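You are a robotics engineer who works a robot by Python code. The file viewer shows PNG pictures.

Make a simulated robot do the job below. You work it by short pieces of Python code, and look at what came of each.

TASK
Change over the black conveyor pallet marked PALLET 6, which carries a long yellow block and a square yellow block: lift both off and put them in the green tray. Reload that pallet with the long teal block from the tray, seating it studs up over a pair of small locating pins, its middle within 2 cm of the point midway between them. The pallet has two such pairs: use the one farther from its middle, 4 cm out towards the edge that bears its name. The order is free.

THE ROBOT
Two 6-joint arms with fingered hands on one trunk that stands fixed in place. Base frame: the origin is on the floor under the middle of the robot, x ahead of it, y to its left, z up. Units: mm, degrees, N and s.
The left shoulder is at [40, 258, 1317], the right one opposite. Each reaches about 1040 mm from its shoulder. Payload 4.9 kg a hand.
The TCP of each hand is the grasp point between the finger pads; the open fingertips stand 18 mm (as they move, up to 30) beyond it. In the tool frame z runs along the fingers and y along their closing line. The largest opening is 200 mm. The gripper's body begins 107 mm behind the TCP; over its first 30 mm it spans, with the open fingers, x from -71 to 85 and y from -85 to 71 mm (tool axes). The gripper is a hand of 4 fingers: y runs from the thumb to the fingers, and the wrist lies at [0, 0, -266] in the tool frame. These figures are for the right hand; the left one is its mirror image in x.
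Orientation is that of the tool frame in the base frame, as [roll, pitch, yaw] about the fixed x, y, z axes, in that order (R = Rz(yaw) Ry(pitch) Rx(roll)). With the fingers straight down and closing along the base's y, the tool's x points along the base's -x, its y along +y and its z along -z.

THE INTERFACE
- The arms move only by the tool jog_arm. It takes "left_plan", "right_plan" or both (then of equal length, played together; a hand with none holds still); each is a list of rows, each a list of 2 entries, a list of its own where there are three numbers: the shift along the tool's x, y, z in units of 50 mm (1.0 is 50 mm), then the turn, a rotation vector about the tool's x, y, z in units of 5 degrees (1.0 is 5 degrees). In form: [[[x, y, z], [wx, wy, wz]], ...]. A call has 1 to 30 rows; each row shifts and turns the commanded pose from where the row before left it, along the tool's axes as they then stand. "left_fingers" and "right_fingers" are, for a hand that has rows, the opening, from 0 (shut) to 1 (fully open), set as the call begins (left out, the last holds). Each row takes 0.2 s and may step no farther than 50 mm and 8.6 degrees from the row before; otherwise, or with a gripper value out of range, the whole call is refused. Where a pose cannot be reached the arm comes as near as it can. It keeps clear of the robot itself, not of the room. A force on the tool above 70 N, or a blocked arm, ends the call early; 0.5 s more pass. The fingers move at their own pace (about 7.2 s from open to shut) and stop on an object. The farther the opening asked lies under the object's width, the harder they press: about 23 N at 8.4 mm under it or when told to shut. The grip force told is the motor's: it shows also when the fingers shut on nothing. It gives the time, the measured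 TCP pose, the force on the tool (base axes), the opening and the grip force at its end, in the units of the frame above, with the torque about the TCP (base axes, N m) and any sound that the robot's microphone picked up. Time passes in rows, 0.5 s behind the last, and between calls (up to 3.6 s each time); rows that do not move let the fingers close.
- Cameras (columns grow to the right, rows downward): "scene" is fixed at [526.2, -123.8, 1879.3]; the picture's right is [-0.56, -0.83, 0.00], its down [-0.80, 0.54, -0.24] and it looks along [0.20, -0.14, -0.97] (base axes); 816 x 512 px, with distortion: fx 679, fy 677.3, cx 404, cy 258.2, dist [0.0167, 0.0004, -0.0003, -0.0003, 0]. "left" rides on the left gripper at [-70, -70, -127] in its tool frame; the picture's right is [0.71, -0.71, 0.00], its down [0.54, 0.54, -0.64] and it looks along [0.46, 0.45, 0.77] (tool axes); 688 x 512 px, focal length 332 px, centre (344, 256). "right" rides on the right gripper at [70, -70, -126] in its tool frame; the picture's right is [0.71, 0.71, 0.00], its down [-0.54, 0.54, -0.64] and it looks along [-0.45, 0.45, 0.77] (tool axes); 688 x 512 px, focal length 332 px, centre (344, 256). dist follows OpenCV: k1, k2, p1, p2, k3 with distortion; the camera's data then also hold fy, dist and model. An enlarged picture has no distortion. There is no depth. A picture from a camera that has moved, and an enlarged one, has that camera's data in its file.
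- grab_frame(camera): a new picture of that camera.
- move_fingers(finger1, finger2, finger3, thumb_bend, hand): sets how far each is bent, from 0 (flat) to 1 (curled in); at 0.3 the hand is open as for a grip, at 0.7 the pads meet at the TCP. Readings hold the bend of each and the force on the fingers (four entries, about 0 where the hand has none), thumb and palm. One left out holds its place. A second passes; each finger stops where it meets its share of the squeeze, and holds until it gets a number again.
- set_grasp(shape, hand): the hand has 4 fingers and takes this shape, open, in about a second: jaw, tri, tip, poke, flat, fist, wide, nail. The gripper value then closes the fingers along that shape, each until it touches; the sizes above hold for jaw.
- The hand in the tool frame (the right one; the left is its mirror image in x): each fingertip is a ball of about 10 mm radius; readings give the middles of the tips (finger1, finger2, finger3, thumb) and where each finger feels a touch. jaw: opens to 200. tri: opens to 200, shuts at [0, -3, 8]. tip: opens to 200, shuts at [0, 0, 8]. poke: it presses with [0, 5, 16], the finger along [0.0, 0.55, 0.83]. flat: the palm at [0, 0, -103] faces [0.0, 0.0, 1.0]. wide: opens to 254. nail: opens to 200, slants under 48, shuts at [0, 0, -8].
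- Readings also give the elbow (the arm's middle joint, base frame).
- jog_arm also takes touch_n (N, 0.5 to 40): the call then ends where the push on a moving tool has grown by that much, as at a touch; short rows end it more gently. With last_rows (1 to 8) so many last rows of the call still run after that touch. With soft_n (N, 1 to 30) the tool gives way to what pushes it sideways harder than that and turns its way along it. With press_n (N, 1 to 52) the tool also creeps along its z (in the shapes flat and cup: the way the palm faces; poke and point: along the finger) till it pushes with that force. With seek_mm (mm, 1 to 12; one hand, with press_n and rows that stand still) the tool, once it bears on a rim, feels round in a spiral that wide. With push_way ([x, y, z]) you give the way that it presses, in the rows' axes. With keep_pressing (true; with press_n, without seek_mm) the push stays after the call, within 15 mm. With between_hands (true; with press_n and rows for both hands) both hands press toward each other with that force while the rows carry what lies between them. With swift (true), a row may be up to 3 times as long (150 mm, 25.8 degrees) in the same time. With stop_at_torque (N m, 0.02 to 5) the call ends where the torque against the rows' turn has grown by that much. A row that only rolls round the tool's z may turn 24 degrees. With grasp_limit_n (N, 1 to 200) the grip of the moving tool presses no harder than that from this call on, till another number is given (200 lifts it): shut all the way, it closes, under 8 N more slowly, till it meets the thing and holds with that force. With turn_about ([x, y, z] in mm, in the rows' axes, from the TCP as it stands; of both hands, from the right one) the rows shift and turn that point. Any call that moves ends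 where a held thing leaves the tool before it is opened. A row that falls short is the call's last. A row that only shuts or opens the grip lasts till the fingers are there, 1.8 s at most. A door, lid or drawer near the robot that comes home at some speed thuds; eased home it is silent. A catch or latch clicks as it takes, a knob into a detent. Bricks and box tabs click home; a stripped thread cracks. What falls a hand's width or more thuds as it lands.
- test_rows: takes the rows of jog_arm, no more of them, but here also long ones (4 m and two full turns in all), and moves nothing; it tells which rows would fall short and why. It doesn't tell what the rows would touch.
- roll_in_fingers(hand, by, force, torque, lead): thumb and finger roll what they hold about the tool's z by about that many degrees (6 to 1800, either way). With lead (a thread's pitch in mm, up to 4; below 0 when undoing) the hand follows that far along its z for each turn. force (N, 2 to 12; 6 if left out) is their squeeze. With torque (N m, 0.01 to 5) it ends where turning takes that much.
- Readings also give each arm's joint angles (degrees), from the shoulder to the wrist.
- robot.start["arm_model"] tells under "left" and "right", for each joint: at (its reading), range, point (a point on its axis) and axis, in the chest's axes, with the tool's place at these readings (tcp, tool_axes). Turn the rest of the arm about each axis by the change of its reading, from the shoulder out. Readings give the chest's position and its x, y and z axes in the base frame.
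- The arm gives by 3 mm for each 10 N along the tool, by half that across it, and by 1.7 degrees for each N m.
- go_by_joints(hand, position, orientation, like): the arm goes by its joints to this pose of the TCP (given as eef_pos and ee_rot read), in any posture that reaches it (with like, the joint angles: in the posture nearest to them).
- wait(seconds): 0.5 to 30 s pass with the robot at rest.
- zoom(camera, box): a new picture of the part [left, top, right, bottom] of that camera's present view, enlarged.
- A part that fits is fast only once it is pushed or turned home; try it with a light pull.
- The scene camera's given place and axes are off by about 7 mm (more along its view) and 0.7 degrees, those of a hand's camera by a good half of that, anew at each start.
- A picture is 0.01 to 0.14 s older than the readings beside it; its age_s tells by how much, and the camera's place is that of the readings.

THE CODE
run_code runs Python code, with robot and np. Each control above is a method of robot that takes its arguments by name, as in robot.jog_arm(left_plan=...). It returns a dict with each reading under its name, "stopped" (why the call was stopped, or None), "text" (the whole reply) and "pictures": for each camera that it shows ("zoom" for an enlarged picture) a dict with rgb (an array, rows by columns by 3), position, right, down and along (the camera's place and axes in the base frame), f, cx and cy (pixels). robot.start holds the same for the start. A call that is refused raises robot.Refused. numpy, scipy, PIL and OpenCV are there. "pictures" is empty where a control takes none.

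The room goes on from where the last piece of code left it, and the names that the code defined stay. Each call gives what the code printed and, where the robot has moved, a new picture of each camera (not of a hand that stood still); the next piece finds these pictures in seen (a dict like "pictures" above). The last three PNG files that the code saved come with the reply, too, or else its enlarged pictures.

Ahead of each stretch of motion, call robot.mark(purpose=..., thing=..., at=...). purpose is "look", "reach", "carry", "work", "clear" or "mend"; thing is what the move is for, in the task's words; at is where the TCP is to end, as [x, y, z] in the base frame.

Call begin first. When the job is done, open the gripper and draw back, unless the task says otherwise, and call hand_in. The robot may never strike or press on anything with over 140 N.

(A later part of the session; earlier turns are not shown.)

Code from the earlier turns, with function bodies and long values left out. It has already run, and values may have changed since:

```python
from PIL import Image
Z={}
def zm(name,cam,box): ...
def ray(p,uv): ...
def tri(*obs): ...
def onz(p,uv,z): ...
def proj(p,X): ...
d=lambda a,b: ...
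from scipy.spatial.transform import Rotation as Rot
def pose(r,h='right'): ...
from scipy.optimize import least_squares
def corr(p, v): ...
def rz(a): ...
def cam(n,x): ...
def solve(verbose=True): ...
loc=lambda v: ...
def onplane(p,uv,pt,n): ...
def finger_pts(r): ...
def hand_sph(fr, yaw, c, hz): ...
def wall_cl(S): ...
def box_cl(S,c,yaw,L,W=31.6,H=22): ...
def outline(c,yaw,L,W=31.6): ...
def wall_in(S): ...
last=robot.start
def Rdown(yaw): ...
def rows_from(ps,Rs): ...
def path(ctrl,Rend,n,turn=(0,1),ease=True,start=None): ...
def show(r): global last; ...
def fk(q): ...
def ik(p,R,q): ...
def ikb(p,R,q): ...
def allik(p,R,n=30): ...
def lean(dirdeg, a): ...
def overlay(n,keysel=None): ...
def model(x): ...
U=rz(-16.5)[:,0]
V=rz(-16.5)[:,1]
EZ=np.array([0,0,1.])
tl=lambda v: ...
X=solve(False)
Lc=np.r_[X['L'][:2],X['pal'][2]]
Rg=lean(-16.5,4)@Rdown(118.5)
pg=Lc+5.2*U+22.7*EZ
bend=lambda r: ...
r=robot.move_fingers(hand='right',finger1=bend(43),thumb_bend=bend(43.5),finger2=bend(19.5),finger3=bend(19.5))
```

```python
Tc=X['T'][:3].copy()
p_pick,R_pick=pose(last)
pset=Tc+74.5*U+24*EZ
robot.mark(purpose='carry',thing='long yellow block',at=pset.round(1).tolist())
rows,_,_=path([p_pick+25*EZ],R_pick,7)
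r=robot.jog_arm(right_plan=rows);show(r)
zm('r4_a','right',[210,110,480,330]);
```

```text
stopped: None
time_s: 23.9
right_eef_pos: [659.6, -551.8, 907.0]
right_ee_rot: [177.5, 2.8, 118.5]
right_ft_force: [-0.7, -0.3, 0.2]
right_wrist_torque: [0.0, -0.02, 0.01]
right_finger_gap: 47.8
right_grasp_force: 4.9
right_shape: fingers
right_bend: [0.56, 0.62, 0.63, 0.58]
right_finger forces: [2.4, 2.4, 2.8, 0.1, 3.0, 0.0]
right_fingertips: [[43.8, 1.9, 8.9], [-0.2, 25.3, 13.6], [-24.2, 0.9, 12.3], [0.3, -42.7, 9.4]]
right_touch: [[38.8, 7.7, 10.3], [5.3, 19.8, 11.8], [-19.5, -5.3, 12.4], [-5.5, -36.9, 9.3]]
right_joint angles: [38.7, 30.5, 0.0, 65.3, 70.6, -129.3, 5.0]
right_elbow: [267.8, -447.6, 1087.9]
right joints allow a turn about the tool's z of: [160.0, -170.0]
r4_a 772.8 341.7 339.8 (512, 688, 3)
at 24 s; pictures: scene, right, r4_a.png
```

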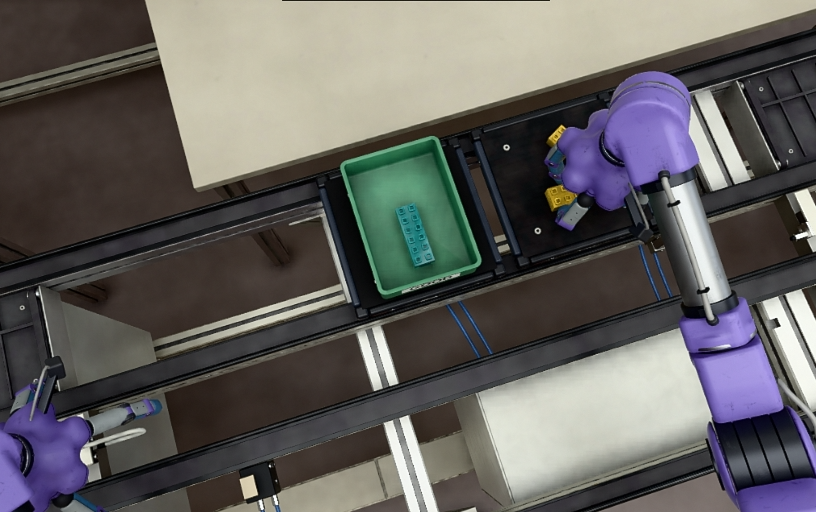

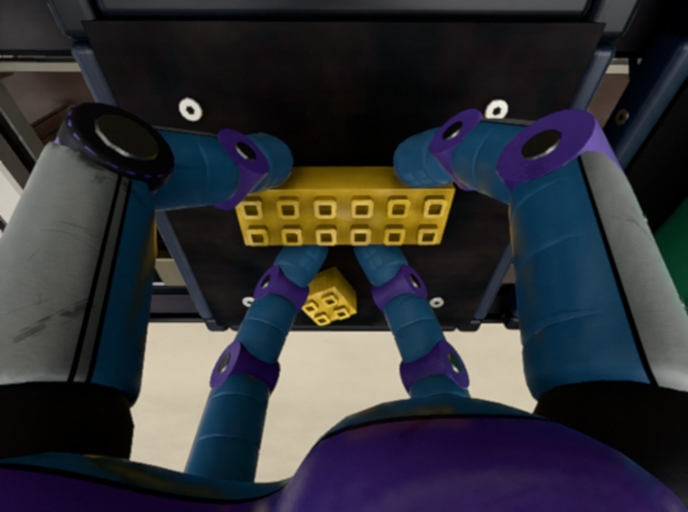

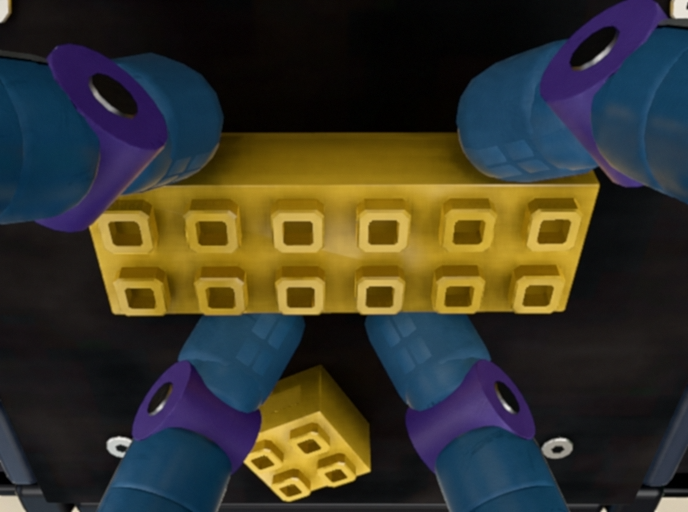

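```python
def go(ctrl,R,n,turn=(0,1),test=True,**kw):
    global cmd
    rows,ps,Rs=path(ctrl,R,n,turn=turn,start=cmd)
    if test:
        t=robot.test_rows(right_plan=rows)['text']
        if 'would fall short' in t:print(t);raise RuntimeError('short')
    r=robot.jog_arm(right_plan=rows,**kw);show(r)
    cmd=(ps[-1],Rs[-1]) if not r['stopped'] else pose(r)
    print('aim',ps[-1],'err',pose(r)[0]-ps[-1]);return r
cmd=(pg+25*EZ+[0,0,-0.3],Rg)
Rset=lean(-16.5,6)@Rdown(118.5)
a=cmd[0].copy();a[2]=978;b=pset.copy();b[2]=978;c_=pset.copy();c_[2]=940
ctrl=[a,(a+b)/2+[0,0,4],b,c_]
_,pp,_=path(ctrl,Rset,16,start=cmd)
print(np.c_[(pp-Tc)@U,(pp-Tc)@V,pp[:,2]-24])
r=go(ctrl,Rset,16)
```

```text
[[  -6.5 -263.1  883.6]
 [  -6.5 -263.1  886.8]
 [  -6.3 -262.5  896.5]
 [  -5.5 -259.8  911.9]
 [  -2.9 -251.3  931. ]
 [   2.8 -232.8  947.7]
 [  11.1 -205.8  955.4]
 [  20.5 -175.3  956.6]
 [  30.3 -143.6  957. ]
 [  40.1 -111.9  956.9]
 [  49.5  -81.3  956.4]
 [  58.1  -53.2  955.2]
 [  65.6  -29.   950.6]
 [  71.1  -11.1  941.1]
 [  73.8   -2.2  928.7]
 [  74.5   -0.1  919.3]
 [  74.5   -0.   916. ]]
stopped: None
time_s: 27.6
right_eef_pos: [810.3, -323.4, 940.8]
right_ee_rot: [175.8, 3.9, 118.4]
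right_ft_force: [-0.8, 0.4, -0.9]
right_wrist_torque: [0.01, -0.02, -0.01]
right_finger_gap: 47.8
right_grasp_force: 5.5
right_shape: fingers
right_bend: [0.56, 0.62, 0.63, 0.58]
right_finger forces: [2.4, 2.4, 2.8, 0.0, 3.0, 0.1]
right_fingertips: [[43.8, 1.9, 8.9], [-0.2, 25.3, 13.6], [-24.2, 0.9, 12.3], [0.3, -42.7, 9.4]]
right_touch: [[38.4, 8.3, 9.9], [5.2, 20.5, 12.3], [-19.3, -5.4, 11.5], [-6.4, -37.2, 8.7]]
right_joint angles: [63.6, 4.7, 0.0, 34.5, 38.2, -113.2, 4.6]
right_elbow: [387.0, -285.2, 1181.0]
right joints allow a turn about the tool's z of: [160.0, -170.0]
aim [ 811.8 -323.5  940. ] err [-1.5  0.1  0.8]
at 28 s; pictures: scene, right
```

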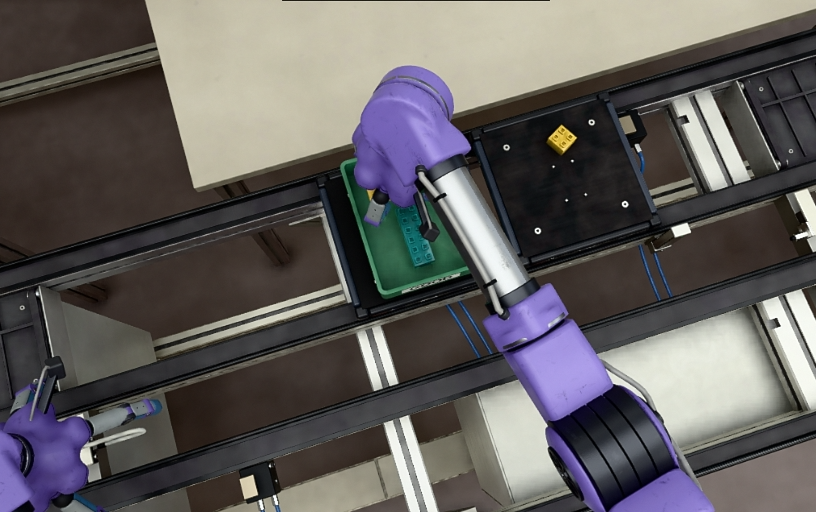

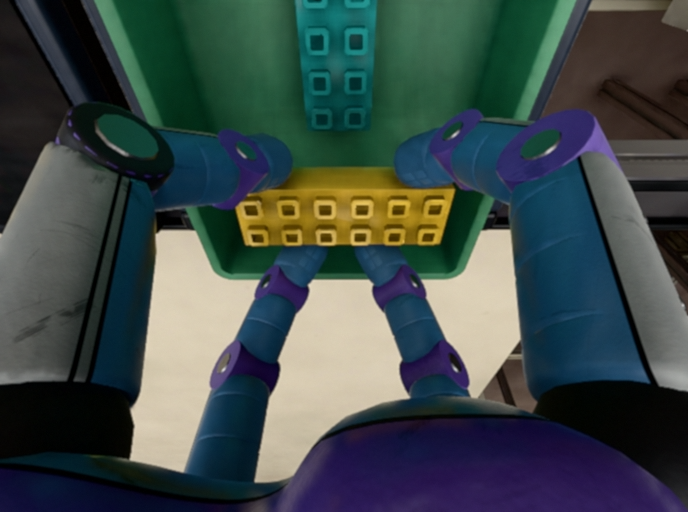

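```python
zm('r5_a','right',[260,20,420,140]);overlay('r5_a','T')
zm('r5_b','right',[205,120,485,330])
zm('s_pins','scene',[515,140,635,215]);overlay('s_pins');
```

```text
r5_a 1416.8 361.1 1006.9 (512, 688, 3)
r5_a {'T_fl': [485.0, 469.9], 'Tb_fl': [475.1, 403.2], 'T_fr': [217.0, 473.8], 'Tb_fr': [226.6, 406.8]}
r5_b 809.6 341.6 331.6 (512, 688, 3)
s_pins 4609.0 -751.4 803.2 (510, 816, 3)
s_pins {'L_fl': [211.4, 367.5], 'Lb_fl': [194.4, 393.9], 'Sb_fl': [211.7, 19.8], 'L_fr': [599.8, 250.4], 'Lb_fr': [576.2, 278.6], 'sc_nr': [746.2, 436.5], 'L_nr': [650.2, 374.9], 'Lb_nr': [625.6, 401.1], 'Sb_nr': [399.3, 16.7], 'L_nl': [259.6, 493.7], 'S_nl': [331.4, 75.5], 'Sb_nl': [312.5, 106.4], 'pin_l': [262.0, 180.4], 'pin_r': [389.9, 142.3]}
at 28 s; pictures: r5_a.png, r5_b.png, s_pins.png
```

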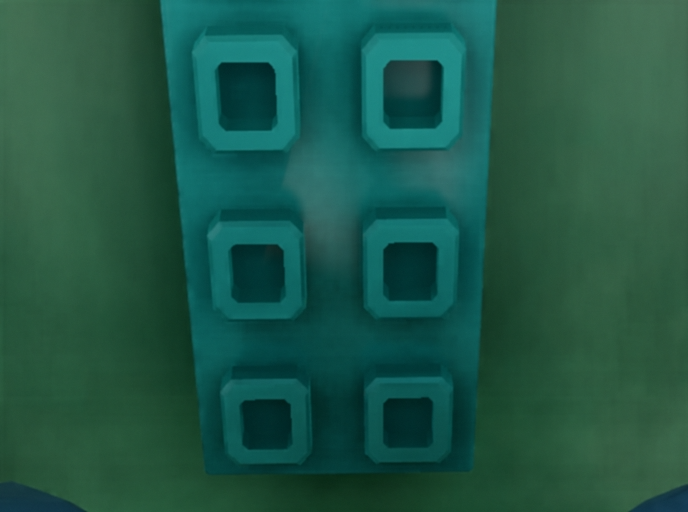

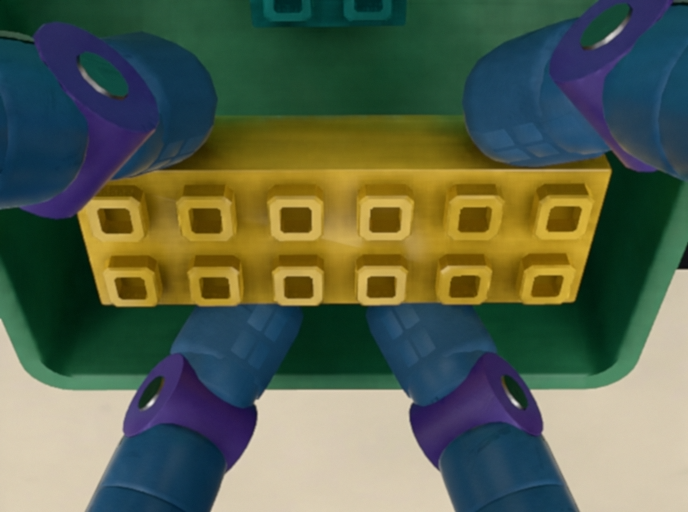

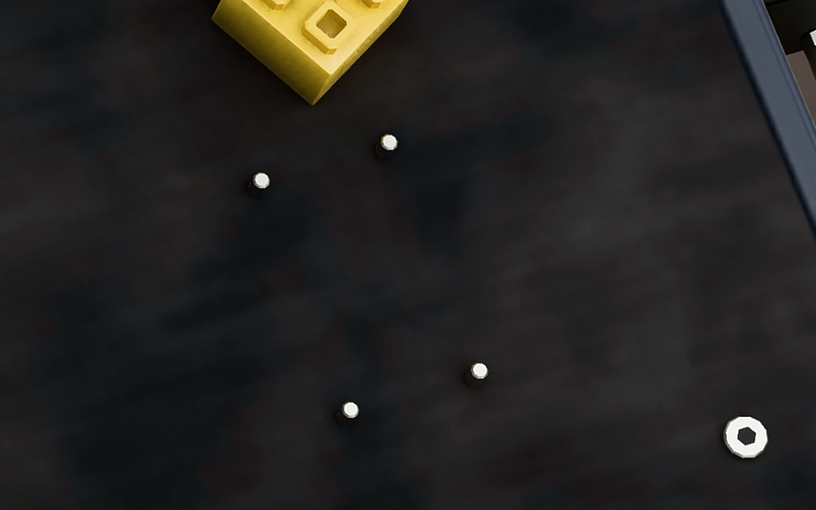

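```python
loc=lambda v:np.array([(v-Tc)@U,(v-Tc)@V,v[2]])
c=cam('r5_a',X);print('teal far',[loc(onz(c,uv,Tc[2]+18.9)) for uv in[(205,474),(472,471)]])
c=cam('r5_b',X);print('rim inner/outer',[loc(onz(c,uv,918.5)) for uv in[(340,374),(340,388)]])
def fitblock(c,obs,x0,n=6):
    # obs: (block point, uv); block frame: x across, y along, origin at the bottom middle
    def f(v):
        Rb=Rot.from_euler('xyz',v[3:6],degrees=True).as_matrix()
        return np.concatenate([proj(c,v[:3]+Rb@np.array(q,float))-uv for q,uv in obs])
    r=least_squares(f,x0);return r.x,np.sqrt((r.fun**2).mean()).round(2)
pt=15.95;hs=23.4
st=[((-pt/2,(i-2.5)*pt,hs),uv) for i,uv in enumerate([(115,221),(206,221),(295,220),(385,220),(475,219),(564,219)])]+[((pt/2,(i-2.5)*pt,hs),uv) for i,uv in enumerate([(131,288),(215,288),(298,288),(381,287),(464,287),(547,286)])]
st+=[((-15.8,47.7,18.9),(611,168)),((15.8,47.7,18.9),(576,302)),((15.8,-47.7,18.9),(102,305))]
p,R=pose(last)
b,e=fitblock(c,st,np.r_[p-[0,0,23],0,0,-16.5]);print('block',loc(b[:3]),b[3:],e,'tcp',loc(p))
print('near bottom edge',loc(onplane(c,(340,115),b[:3]-15.8*U,U)))
print('tips',[loc(p+R@np.array(t)) for t in last['right_fingertips']])
print('knuckle caps',loc(onplane(c,(150,392),p-R[:,1]*10.4,R[:,1])),loc(onplane(c,(516,391),p+R[:,0]*10.4,R[:,0])))
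Z['r5']=seen['right'];c5=cam('r5',X);tl=lambda v:R.T@(v-p)
print('f3 distal',tl(onplane(c,(150,392),p-R[:,1]*10.4,R[:,1])),'mid',tl(onplane(c5,(220,367),p-R[:,1]*11.4,R[:,1])))
cs=cam('s_pins',X);zp=X['pal'][2]+X['pin'][2]
PIN=[onz(cs,uv,zp) for uv in[(351,409.5),(480,370.5)]];pm=(PIN[0]+PIN[1])/2;dp=PIN[0]-PIN[1]
print('pins',PIN,pm,np.degrees(np.arctan2(dp[1],dp[0]))-90,'from pallet middle',(pm-X['pal'][:3])@U,(pm-X['pal'][:3])@V,'yellow was',Lc)
```

```text
teal far [array([ 48. , -16.6, 892.1]), array([ 47.6,  14.9, 892.1])]
rim inner/outer [array([126.4,   1.4, 918.5]), array([131.9,   1.4, 918.5])]
block [ 70.    1.1 916.2] [ -0.4  -1.8 -16.7] 0.56 tcp [ 73.   -0.4 940.8]
near bottom edge [ 54.2   1.4 916. ]
tips [array([ 44.4,  32. , 929.1]), array([ 92.3,  17.4, 929.1]), array([ 91.9, -16.8, 930.3]), array([ 43.7, -30.3, 928.3])]
knuckle caps [ 92.3 -35.5 953. ] [ 93.2  35.5 952.3]
f3 distal [-39.2 -10.4 -10.3] mid [-57.4 -11.4 -48. ]
pins [array([ 659. , -536.1,  865. ]), array([ 649.9, -566.8,  865. ])] [ 654.5 -551.5  865. ] -16.52365996715872 from pallet middle -40.79980431410243 -1.9689705792399212 yellow was [ 654.4 -551.3  860.2]
at 28 s; pictures: none, as the robot has not moved
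```

```python
tgt=cmd[0]+1.0*U-1.0*V-44.5*EZ
Rset=lean(-16.5,5.2)@Rdown(118.5)
robot.mark(purpose='carry',thing='long yellow block',at=tgt.round(1).tolist())
r=go([tgt],Rset,12,touch_n=3)
```

```text
stopped: None
time_s: 30.6
right_eef_pos: [811.9, -324.6, 897.2]
right_ee_rot: [176.3, 3.6, 118.5]
right_ft_force: [-0.3, -1.0, 0.5]
right_wrist_torque: [0.04, 0.01, 0.02]
right_finger_gap: 47.8
right_grasp_force: 5.9
right_shape: fingers
right_bend: [0.56, 0.62, 0.63, 0.58]
right_finger forces: [2.9, 2.6, 2.6, 0.1, 3.0, 0.1]
right_fingertips: [[43.8, 1.9, 8.9], [-0.2, 25.3, 13.6], [-24.2, 0.9, 12.3], [0.3, -42.7, 9.4]]
right_touch: [[38.6, 7.1, 11.3], [5.1, 20.4, 12.5], [-18.3, -5.2, 12.8], [-5.0, -36.9, 10.1]]
right_joint angles: [65.6, 4.6, 0.0, 24.6, 32.9, -102.7, -0.7]
right_elbow: [391.7, -289.4, 1194.7]
right joints allow a turn about the tool's z of: [170.0, -170.0]
aim [ 812.5 -324.7  895.5] err [-0.6  0.1  1.7]
at 31 s; pictures: scene, right
```

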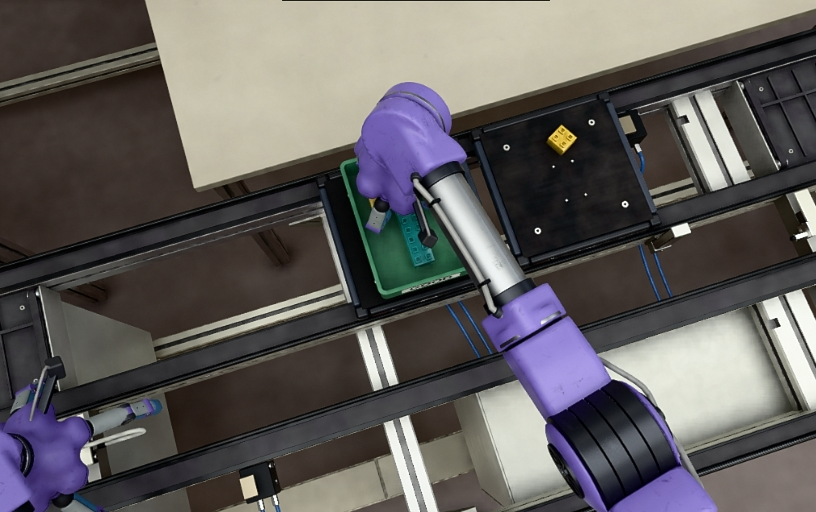

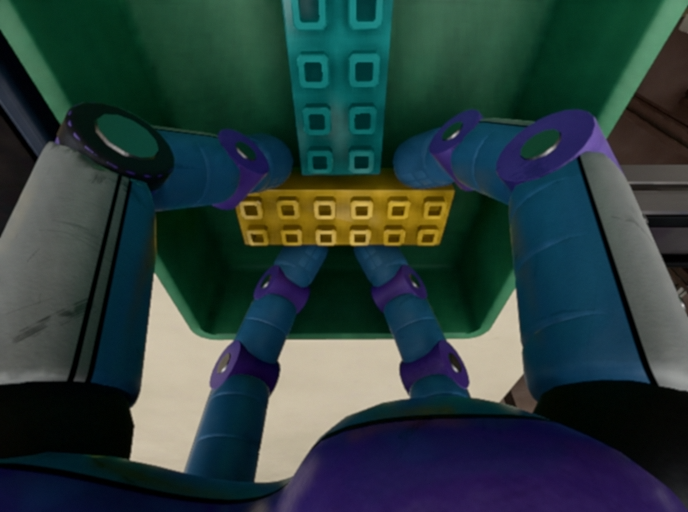

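```python
zm('r6_a','right',[215,0,475,195])
zm('r6_b','right',[205,120,485,330]);
```

```text
r6_a 871.9 341.4 672.2 (512, 688, 3)
r6_b 809.6 341.6 331.6 (512, 688, 3)
at 31 s; pictures: r6_a.png, r6_b.png
```

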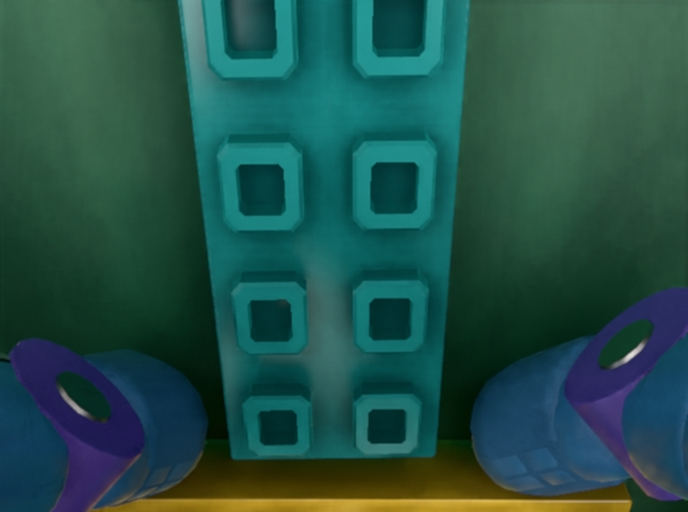

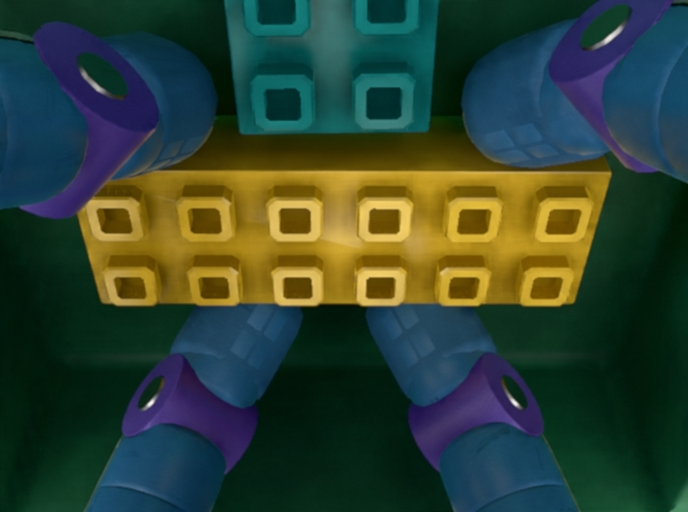

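```python
c=cam('r6_a',X)
stt=[(((2.5-i)*pt,-pt/2,hs),uv) for i,uv in enumerate([(278,428),(270,320),(261,189)])]+[(((2.5-i)*pt,pt/2,hs),uv) for i,uv in enumerate([(387,426),(390,318),(394,187)])]
print([loc(onz(c,uv,Tc[2]+hs)) for _,uv in stt])
p,R=pose(last)
robot.mark(purpose='clear',thing='long yellow block',at=(p+35*EZ).round(1).tolist())
r=robot.move_fingers(hand='right',finger1=bend(49),thumb_bend=bend(49),finger2=bend(32),finger3=bend(32));show(r)
```

```text
[array([ 39. ,  -7.9, 896.6]), array([ 23.2,  -8.1, 896.6]), array([  7.5,  -8.3, 896.6]), array([ 38.6,   7.8, 896.6]), array([ 23. ,   7.6, 896.6]), array([  7.3,   7.5, 896.6])]
stopped: None
time_s: 31.9
right_eef_pos: [811.7, -324.6, 896.8]
right_ee_rot: [176.3, 3.5, 118.4]
right_ft_force: [0.4, 0.5, 1.0]
right_mean force: [-0.15, 0.2, 1.62]
right_wrist_torque: [0.04, 0.0, 0.02]
right_finger_gap: 47.4
right_grasp_force: 0.4
right_shape: fingers
right_bend: [0.56, 0.59, 0.59, 0.57]
right_finger forces: [0.6, 0.0, 0.0, 0.0, 0.3, 0.1]
right_fingertips: [[44.0, 1.5, 8.6], [1.0, 34.0, 12.8], [-33.8, 0.1, 11.5], [0.3, -42.8, 8.1]]
right_touch: [[42.4, -3.9, 19.9], -, -, -]
right_joint angles: [65.6, 4.6, 0.0, 24.4, 32.9, -102.7, -0.7]
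right_elbow: [391.7, -289.4, 1194.7]
at 32 s; pictures: scene
```

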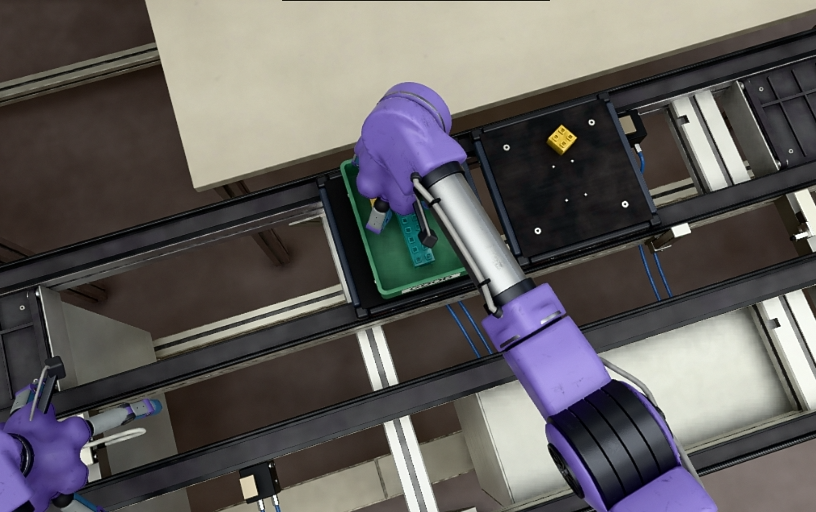

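```python
Tc2=Tc-0.5*U-0.7*V;Tc2[2]=873.5
pT=Tc2-4.5*U+22.5*EZ;RT=Rdown(119.2)
robot.mark(purpose='reach',thing='long teal block',at=pT.round(1).tolist())
a=cmd[0]-2.5*U+24*EZ;b=cmd[0]-3*U+42*EZ;c_=pT+40*EZ+10*U;d_=pT+30*EZ
_,pp,_=path([a,b,c_,d_],RT,10,start=cmd);print(np.array([loc(v) for v in pp]))
r=go([a,b,c_,d_],RT,10,turn=(0.4,1))
```

```text
[[ 75.5  -1.  895.5]
 [ 75.2  -1.  898.3]
 [ 74.4  -1.  906.5]
 [ 73.3  -1.  919.3]
 [ 68.5  -1.  933.6]
 [ 50.9  -0.9 936.7]
 [ 33.   -0.8 936.5]
 [ 16.9  -0.8 934.9]
 [  4.4  -0.7 931.7]
 [ -2.8  -0.7 927.8]
 [ -5.   -0.7 926. ]]
stopped: None
time_s: 34.3
right_eef_pos: [736.5, -301.6, 926.7]
right_ee_rot: [-180.0, 0.1, 119.0]
right_ft_force: [-1.1, 0.2, -0.5]
right_wrist_torque: [0.02, 0.02, -0.02]
right_finger_gap: 51.2
right_grasp_force: 0.1
right_shape: fingers
right_bend: [0.55, 0.62, 0.62, 0.55]
right_finger forces: [0.0, 0.0, 0.0, 0.0, 0.0, 0.0]
right_fingertips: [[47.5, -0.6, 8.3], [0.1, 30.2, 8.6], [-30.3, 0.1, 8.2], [0.2, -47.0, 8.0]]
right_joint angles: [50.1, 4.1, 0.0, 57.4, 54.7, -137.3, 20.7]
right_elbow: [348.3, -286.5, 1103.8]
right joints allow a turn about the tool's z of: [150.0, -190.0]
aim [ 735.4 -301.6  926. ] err [ 1.1 -0.   0.7]
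at 34 s; pictures: scene, right
```

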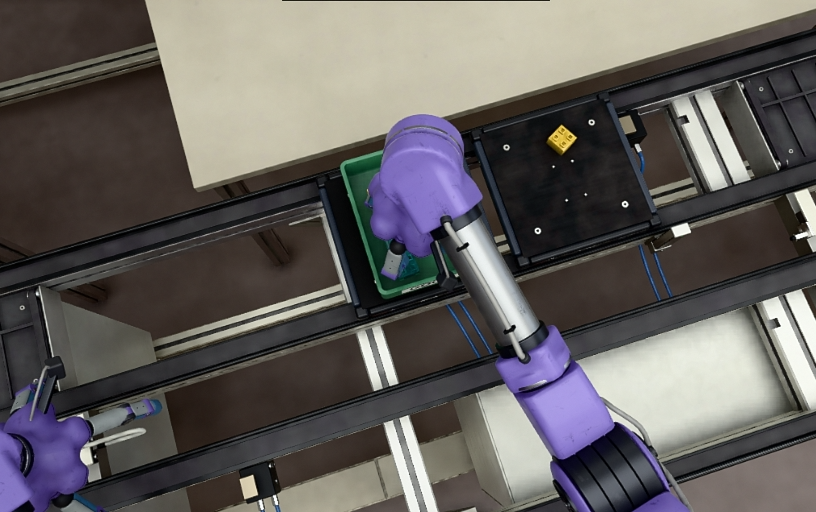

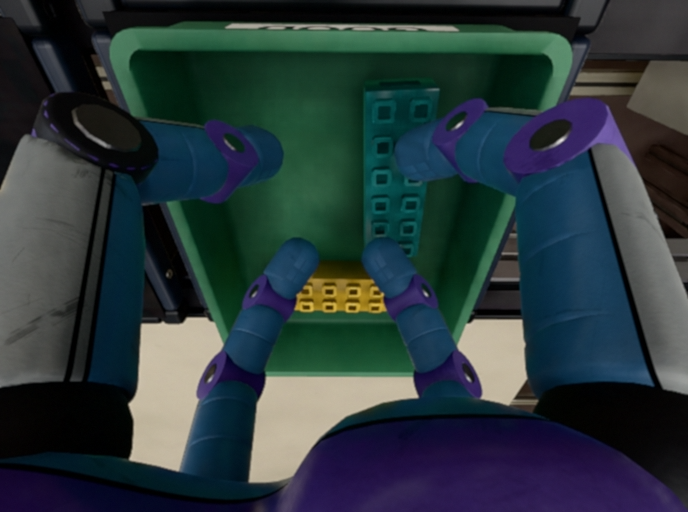

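```python
zm('r7_a','right',[270,65,530,265])
zm('r7_b','right',[230,230,460,400])
zm('s7','scene',[330,150,490,310]);
```

```text
r7_a 850.1 200.6 489.0 (512, 688, 3)
r7_b 993.3 341.0 79.5 (512, 688, 3)
s7 2159.7 388.8 344.8 (510, 816, 3)
at 34 s; pictures: r7_a.png, r7_b.png, s7.png
```

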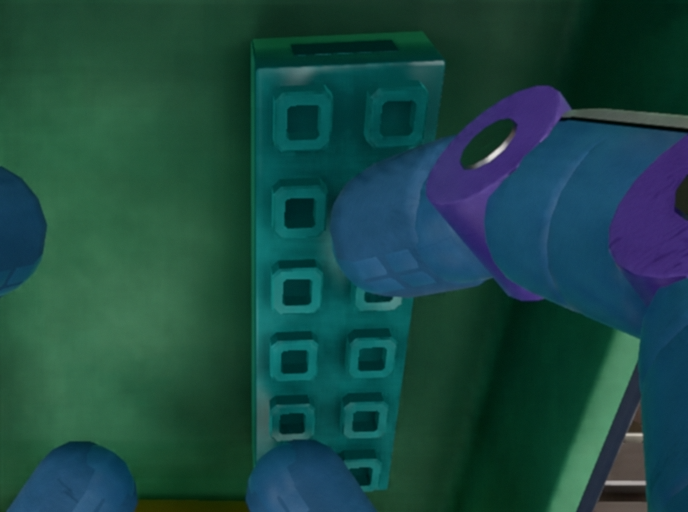

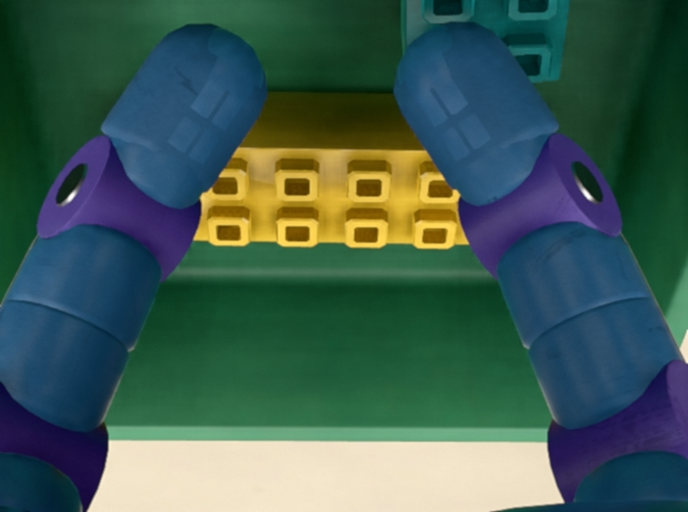

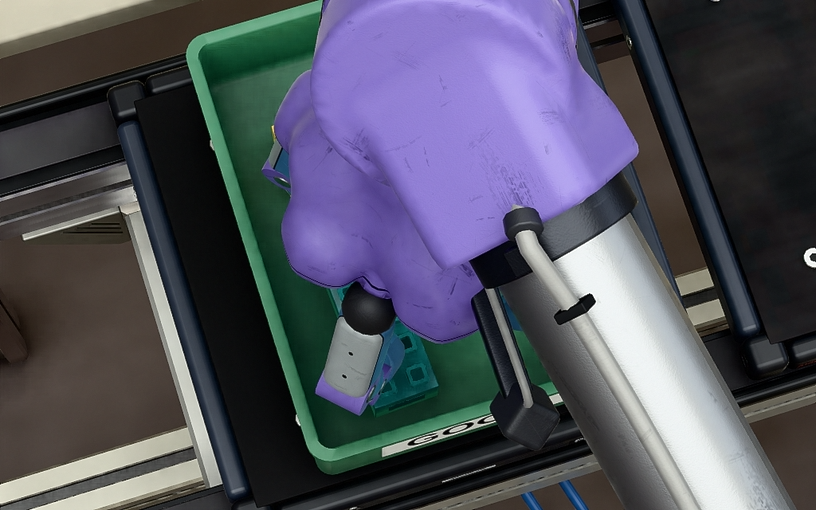

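```python
c=cam('r7_a',X)
ob=[(((i-2.5)*pt,-pt/2,hs),uv) for i,uv in enumerate([(303,122),(299,212),(296,291),(294,360),(292,422)])]+[(((i-2.5)*pt,pt/2,hs),uv) for i,uv in [(0,(398,117)),(3,(371,357)),(4,(365,419))]]
ob+=[((-47.7,-15.8,18.9),(255,68)),((-47.7,15.8,18.9),(445,61)),((47.7,15.8,18.9),(387,490)),((-47.7,-15.8,0),(251,39)),((-47.7,15.8,0),(422,31))]
bT,e=fitblock(c,ob,np.r_[Tc+25*V,0,0,-16.5]);print('teal',loc(bT[:3]),bT[3:],e)
c=cam('r7_b',X)
print('yellow studs',[loc(onz(c,uv,873.5+hs)) for uv in[(297,187),(369,188),(297,234),(366,235),(228,233),(435,236)]])
print('far rim',loc(onz(c,(330,427),918.5)))
Z['r7']=seen['right'];c=cam('r7',X)
print('rim inner',[loc(onz(c,uv,919)) for uv in[(340,52),(130,70),(552,72),(470,285),(212,285)]])
```

```text
teal [-10.9  28.  873. ] [  0.4   0.8 -13.6] 0.88
yellow studs [array([ 63.1,  -8.3, 896.9]), array([ 63.3,   7.5, 896.9]), array([ 78.7,  -8.6, 896.9]), array([ 78.9,   7.3, 896.9]), array([ 78.4, -24.4, 896.9]), array([ 79.1,  23.1, 896.9])]
far rim [124.2  -0.8 918.5]
rim inner [array([-76. ,  -1.2, 919. ]), array([-70. , -74.1, 919. ]), array([-70.6,  72.7, 919. ]), array([ 34. ,  70.5, 919. ]), array([ 35.2, -71.6, 919. ])]
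at 34 s; pictures: none, as the robot has not moved
```

```python
Ub=rz(bT[5])[:,0];Vb=rz(bT[5])[:,1]
pc=bT[:3]+(14-44*0.7071)*Vb;pc[2]=911
Rc=Rdown(135+bT[5])
robot.mark(purpose='mend',thing='long teal block',at=pc.round(1).tolist())
r=go([pc+12*EZ],Rc,5,right_fingers=0.34)
r=go([pc],Rc,6,touch_n=2)
```

```text
stopped: None
time_s: 35.8
right_eef_pos: [733.8, -288.9, 921.8]
right_ee_rot: [-180.0, 0.1, 121.5]
right_ft_force: [0.1, -0.1, -0.7]
right_wrist_torque: [0.04, -0.03, 0.02]
right_finger_gap: 67.9
right_grasp_force: 0.0
right_shape: jaw
right_bend: [0.56, 0.56, 0.57, 0.56]
right_finger forces: [0.1, 0.1, 0.0, 0.0, 0.0, 0.0]
right_fingertips: [[43.6, -0.1, 8.1], [-0.2, 44.3, 8.9], [-43.6, 0.3, 8.4], [0.6, -44.5, 8.1]]
right_joint angles: [49.7, 2.8, 0.0, 57.7, 53.8, -137.3, 18.9]
right_elbow: [347.0, -274.3, 1100.0]
right joints allow a turn about the tool's z of: [150.0, -190.0]
aim [ 733.9 -289.   923. ] err [-0.1  0.1 -1.2]
stopped: stopped in row 6 (right hand): the force on the tool changed by as much as was asked; the commanded pose now lies on the row's line, as far along as the tool got
time_s: 37.5
right_eef_pos: [736.4, -289.8, 916.6]
right_ee_rot: [-179.8, 0.0, 121.4]
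right_ft_force: [0.6, 0.3, 1.4]
right_wrist_torque: [0.03, 0.0, -0.04]
right_finger_gap: 67.9
right_grasp_force: 0.0
right_shape: jaw
right_bend: [0.57, 0.57, 0.57, 0.56]
right_finger forces: [0.6, 0.6, 0.0, 0.1, 0.0, 0.0]
right_fingertips: [[43.3, 0.3, 7.0], [0.9, 43.6, 7.9], [-43.6, 0.3, 8.4], [0.6, -44.5, 8.1]]
right_touch: [[45.5, -5.2, 16.9], [-4.9, 43.0, 18.8], -, -]
right_joint angles: [49.4, 2.8, 0.0, 57.2, 52.8, -135.8, 17.9]
right_elbow: [342.7, -277.2, 1097.1]
right joints allow a turn about the tool's z of: [150.0, -190.0]
stopped in row 6 (right hand): the force on the tool changed by as much as was asked; the commanded pose now lies on the row's line, as far along as the tool got
aim [ 733.9 -289.   911. ] err [ 2.5 -0.8  5.6]
at 37 s; pictures: scene, right
```

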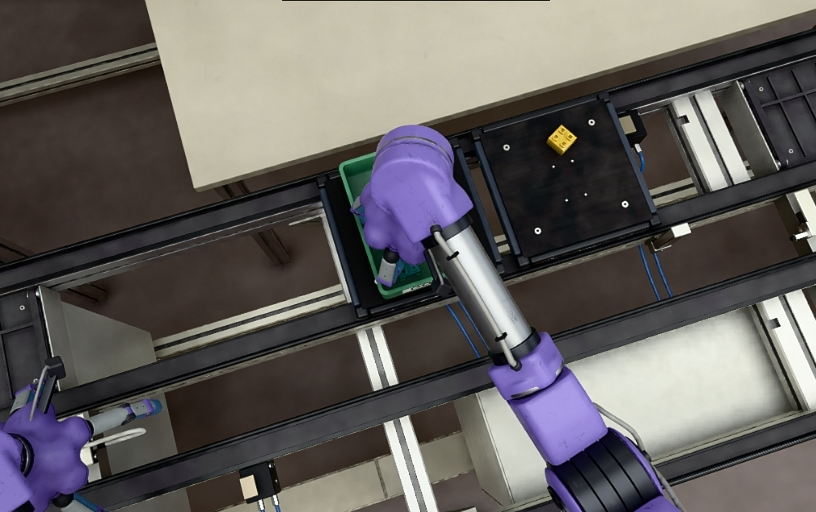

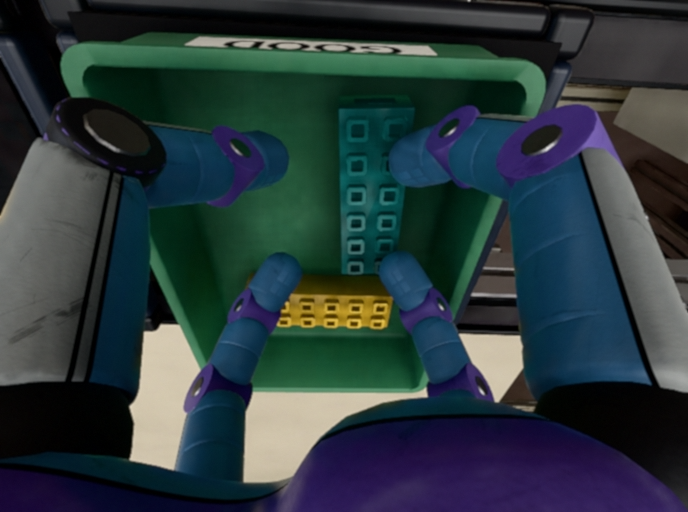

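```python
zm('s8','scene',[330,150,490,310])
Image.fromarray(np.dstack([Z['s7']['rgb'][...,1],Z['s8']['rgb'][...,1],Z['s8']['rgb'][...,1]])).save('diff.png')
zm('r8_a','right',[250,85,510,290])
Z['r8']=seen['right'];c=cam('r8',X)
print('rim inner',[loc(onz(c,uv,919)) for uv in[(300,73),(82,85),(525,100),(450,318)]])
```

```text
s8 2159.7 388.8 344.8 (510, 816, 3)
r8_a 829.4 254.1 427.1 (512, 688, 3)
rim inner [array([-75.2,  -3.7, 919. ]), array([-68. , -75.2, 919. ]), array([-70.9,  71.6, 919. ]), array([ 42.6,  75.4, 919. ])]
at 37 s; pictures: s8.png, diff.png, r8_a.png
```

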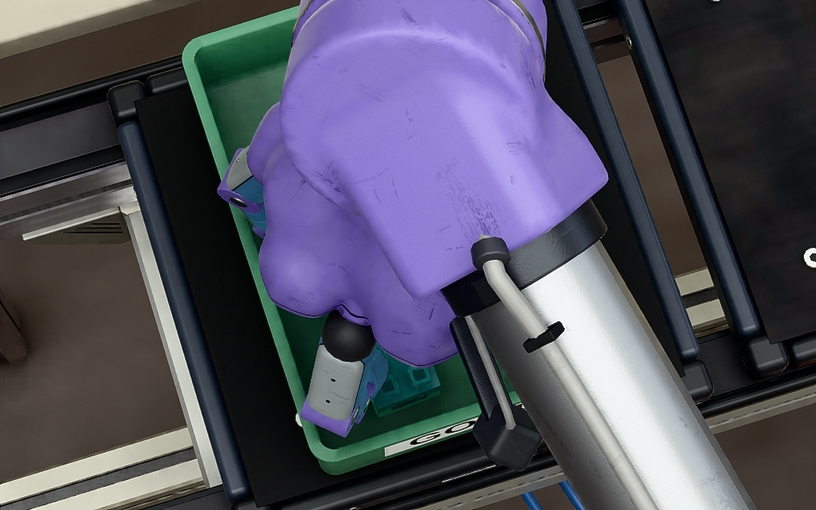

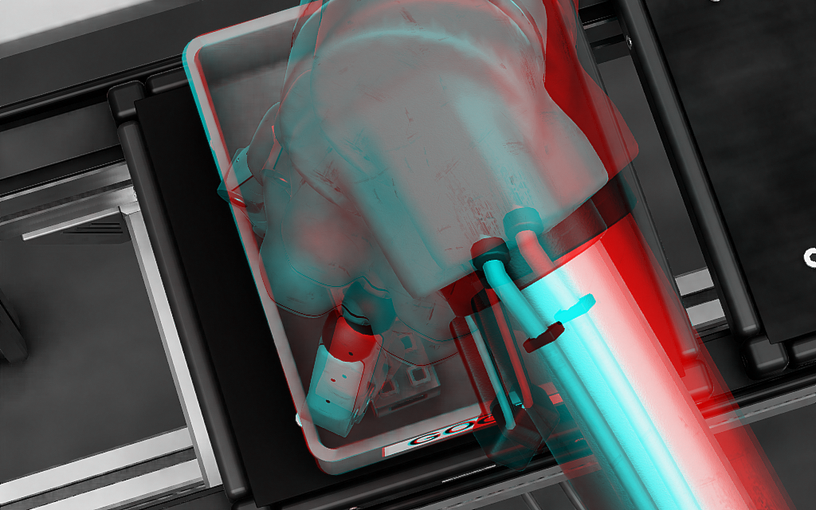

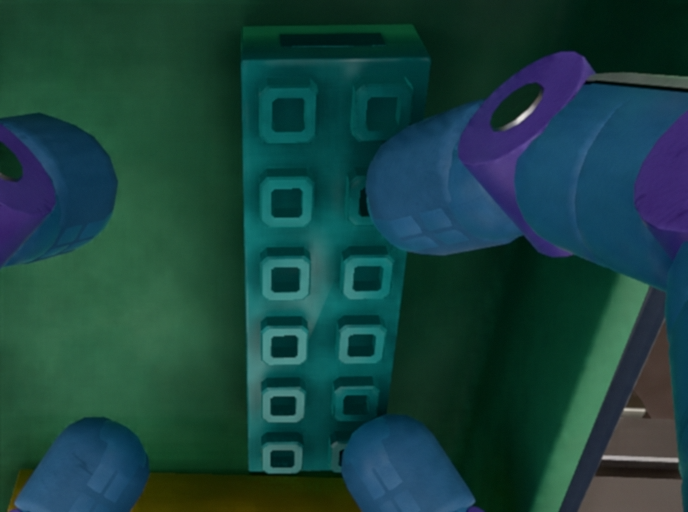

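```python
p,R=pose(last);cmd=(p,R)
robot.mark(purpose='mend',thing='long teal block',at=(p-20*V+3*U).round(1).tolist())
r=go([p-8*V+1*U],R,5,press_n=1.5)
zm('s9','scene',[330,150,490,310])
Image.fromarray(np.dstack([Z['s8']['rgb'][...,1],Z['s9']['rgb'][...,1],Z['s9']['rgb'][...,1]])).save('diff.png')
zm('r9_a','right',[250,85,510,290]);
```

```text
stopped: None
time_s: 38.9
right_eef_pos: [732.0, -297.0, 916.2]
right_ee_rot: [-179.9, 0.0, 121.4]
right_ft_force: [0.9, 0.5, 1.8]
right_wrist_torque: [0.08, 0.05, 0.01]
right_finger_gap: 68.5
right_grasp_force: 0.1
right_shape: jaw
right_bend: [0.56, 0.57, 0.57, 0.56]
right_finger forces: [2.4, 0.8, 0.0, 0.1, 0.1, 0.0]
right_fingertips: [[44.1, 0.7, 7.7], [-0.6, 44.5, 7.5], [-43.6, 0.3, 8.4], [0.6, -44.5, 8.1]]
right_touch: [[44.8, -4.8, 17.8], [-6.0, 42.5, 18.4], -, -]
right_joint angles: [49.0, 3.6, 0.0, 57.9, 53.8, -136.3, 17.8]
right_elbow: [344.1, -279.6, 1096.7]
right joints allow a turn about the tool's z of: [150.0, -190.0]
aim [ 735.1 -297.8  916.6] err [-3.1  0.8 -0.4]
s9 2159.7 388.8 344.8 (510, 816, 3)
r9_a 829.4 254.1 427.1 (512, 688, 3)
at 39 s; pictures: scene, right, s9.png, diff.png, r9_a.png
```

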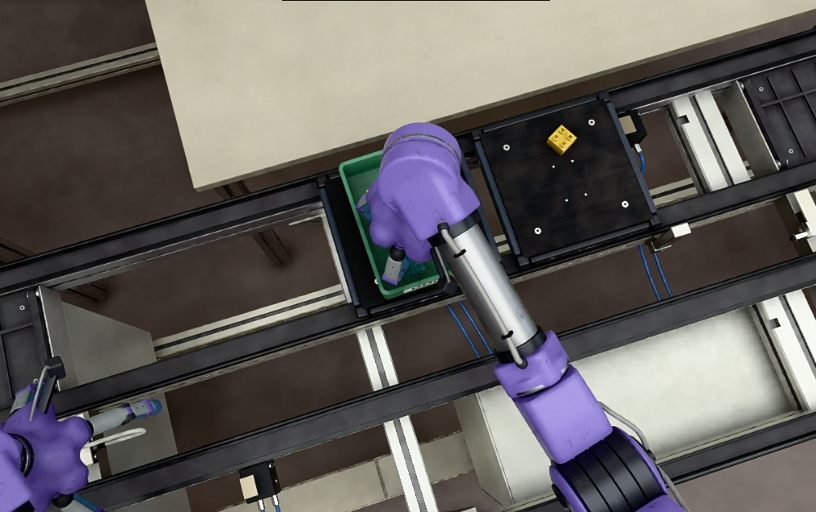

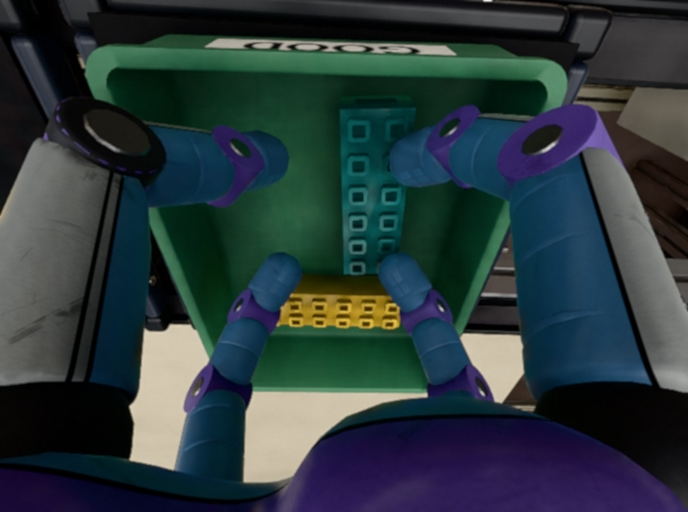

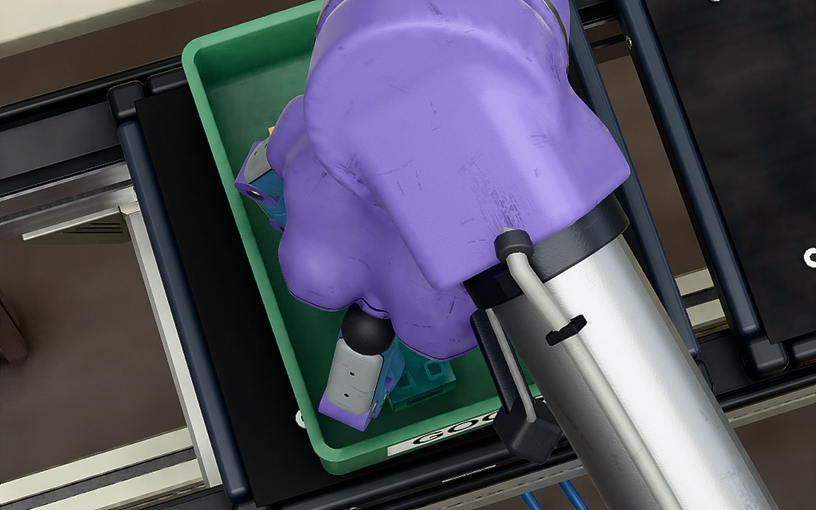

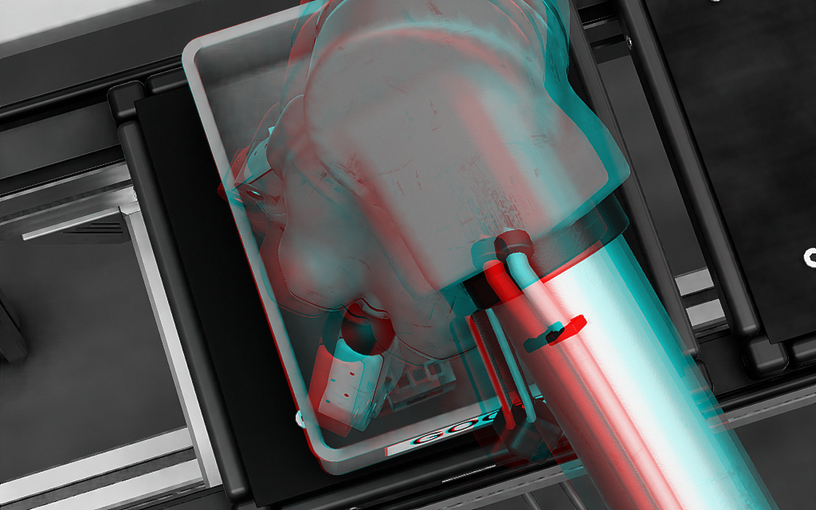

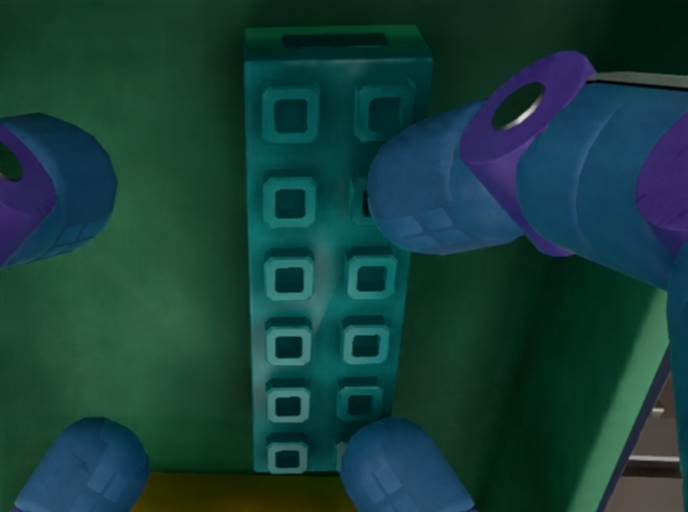

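```python
p,R=pose(last);cmd=(p,R)
robot.mark(purpose='mend',thing='long teal block',at=(p-15*V+5*U).round(1).tolist())
r=go([p-15*V+5*U],R,6,press_n=1.2)
zm('s10','scene',[330,150,490,310])
zm('r10_a','right',[250,85,510,290]);
```

```text
stopped: None
time_s: 40.4
right_eef_pos: [733.6, -312.5, 916.6]
right_ee_rot: [-179.9, -0.1, 121.4]
right_ft_force: [-0.1, 0.4, 0.9]
right_wrist_torque: [0.05, -0.04, 0.05]
right_finger_gap: 69.1
right_grasp_force: 0.1
right_shape: jaw
right_bend: [0.56, 0.56, 0.57, 0.56]
right_finger forces: [0.2, 1.6, 0.1, 0.0, 0.0, 0.0]
right_fingertips: [[44.1, 0.7, 7.7], [-0.6, 44.5, 7.5], [-43.6, 0.3, 8.4], [0.6, -44.5, 8.1]]
right_touch: [-, [-4.1, 41.7, 19.2], -, -]
right_joint angles: [49.3, 5.1, 0.0, 57.2, 54.4, -135.7, 16.6]
right_elbow: [341.4, -291.4, 1095.0]
right joints allow a turn about the tool's z of: [150.0, -180.0]
aim [ 732.5 -312.8  916.2] err [1.1 0.3 0.4]
s10 2159.7 388.8 344.8 (510, 816, 3)
r10_a 829.4 254.1 427.1 (512, 688, 3)
at 40 s; pictures: scene, right, s10.png, r10_a.png
```

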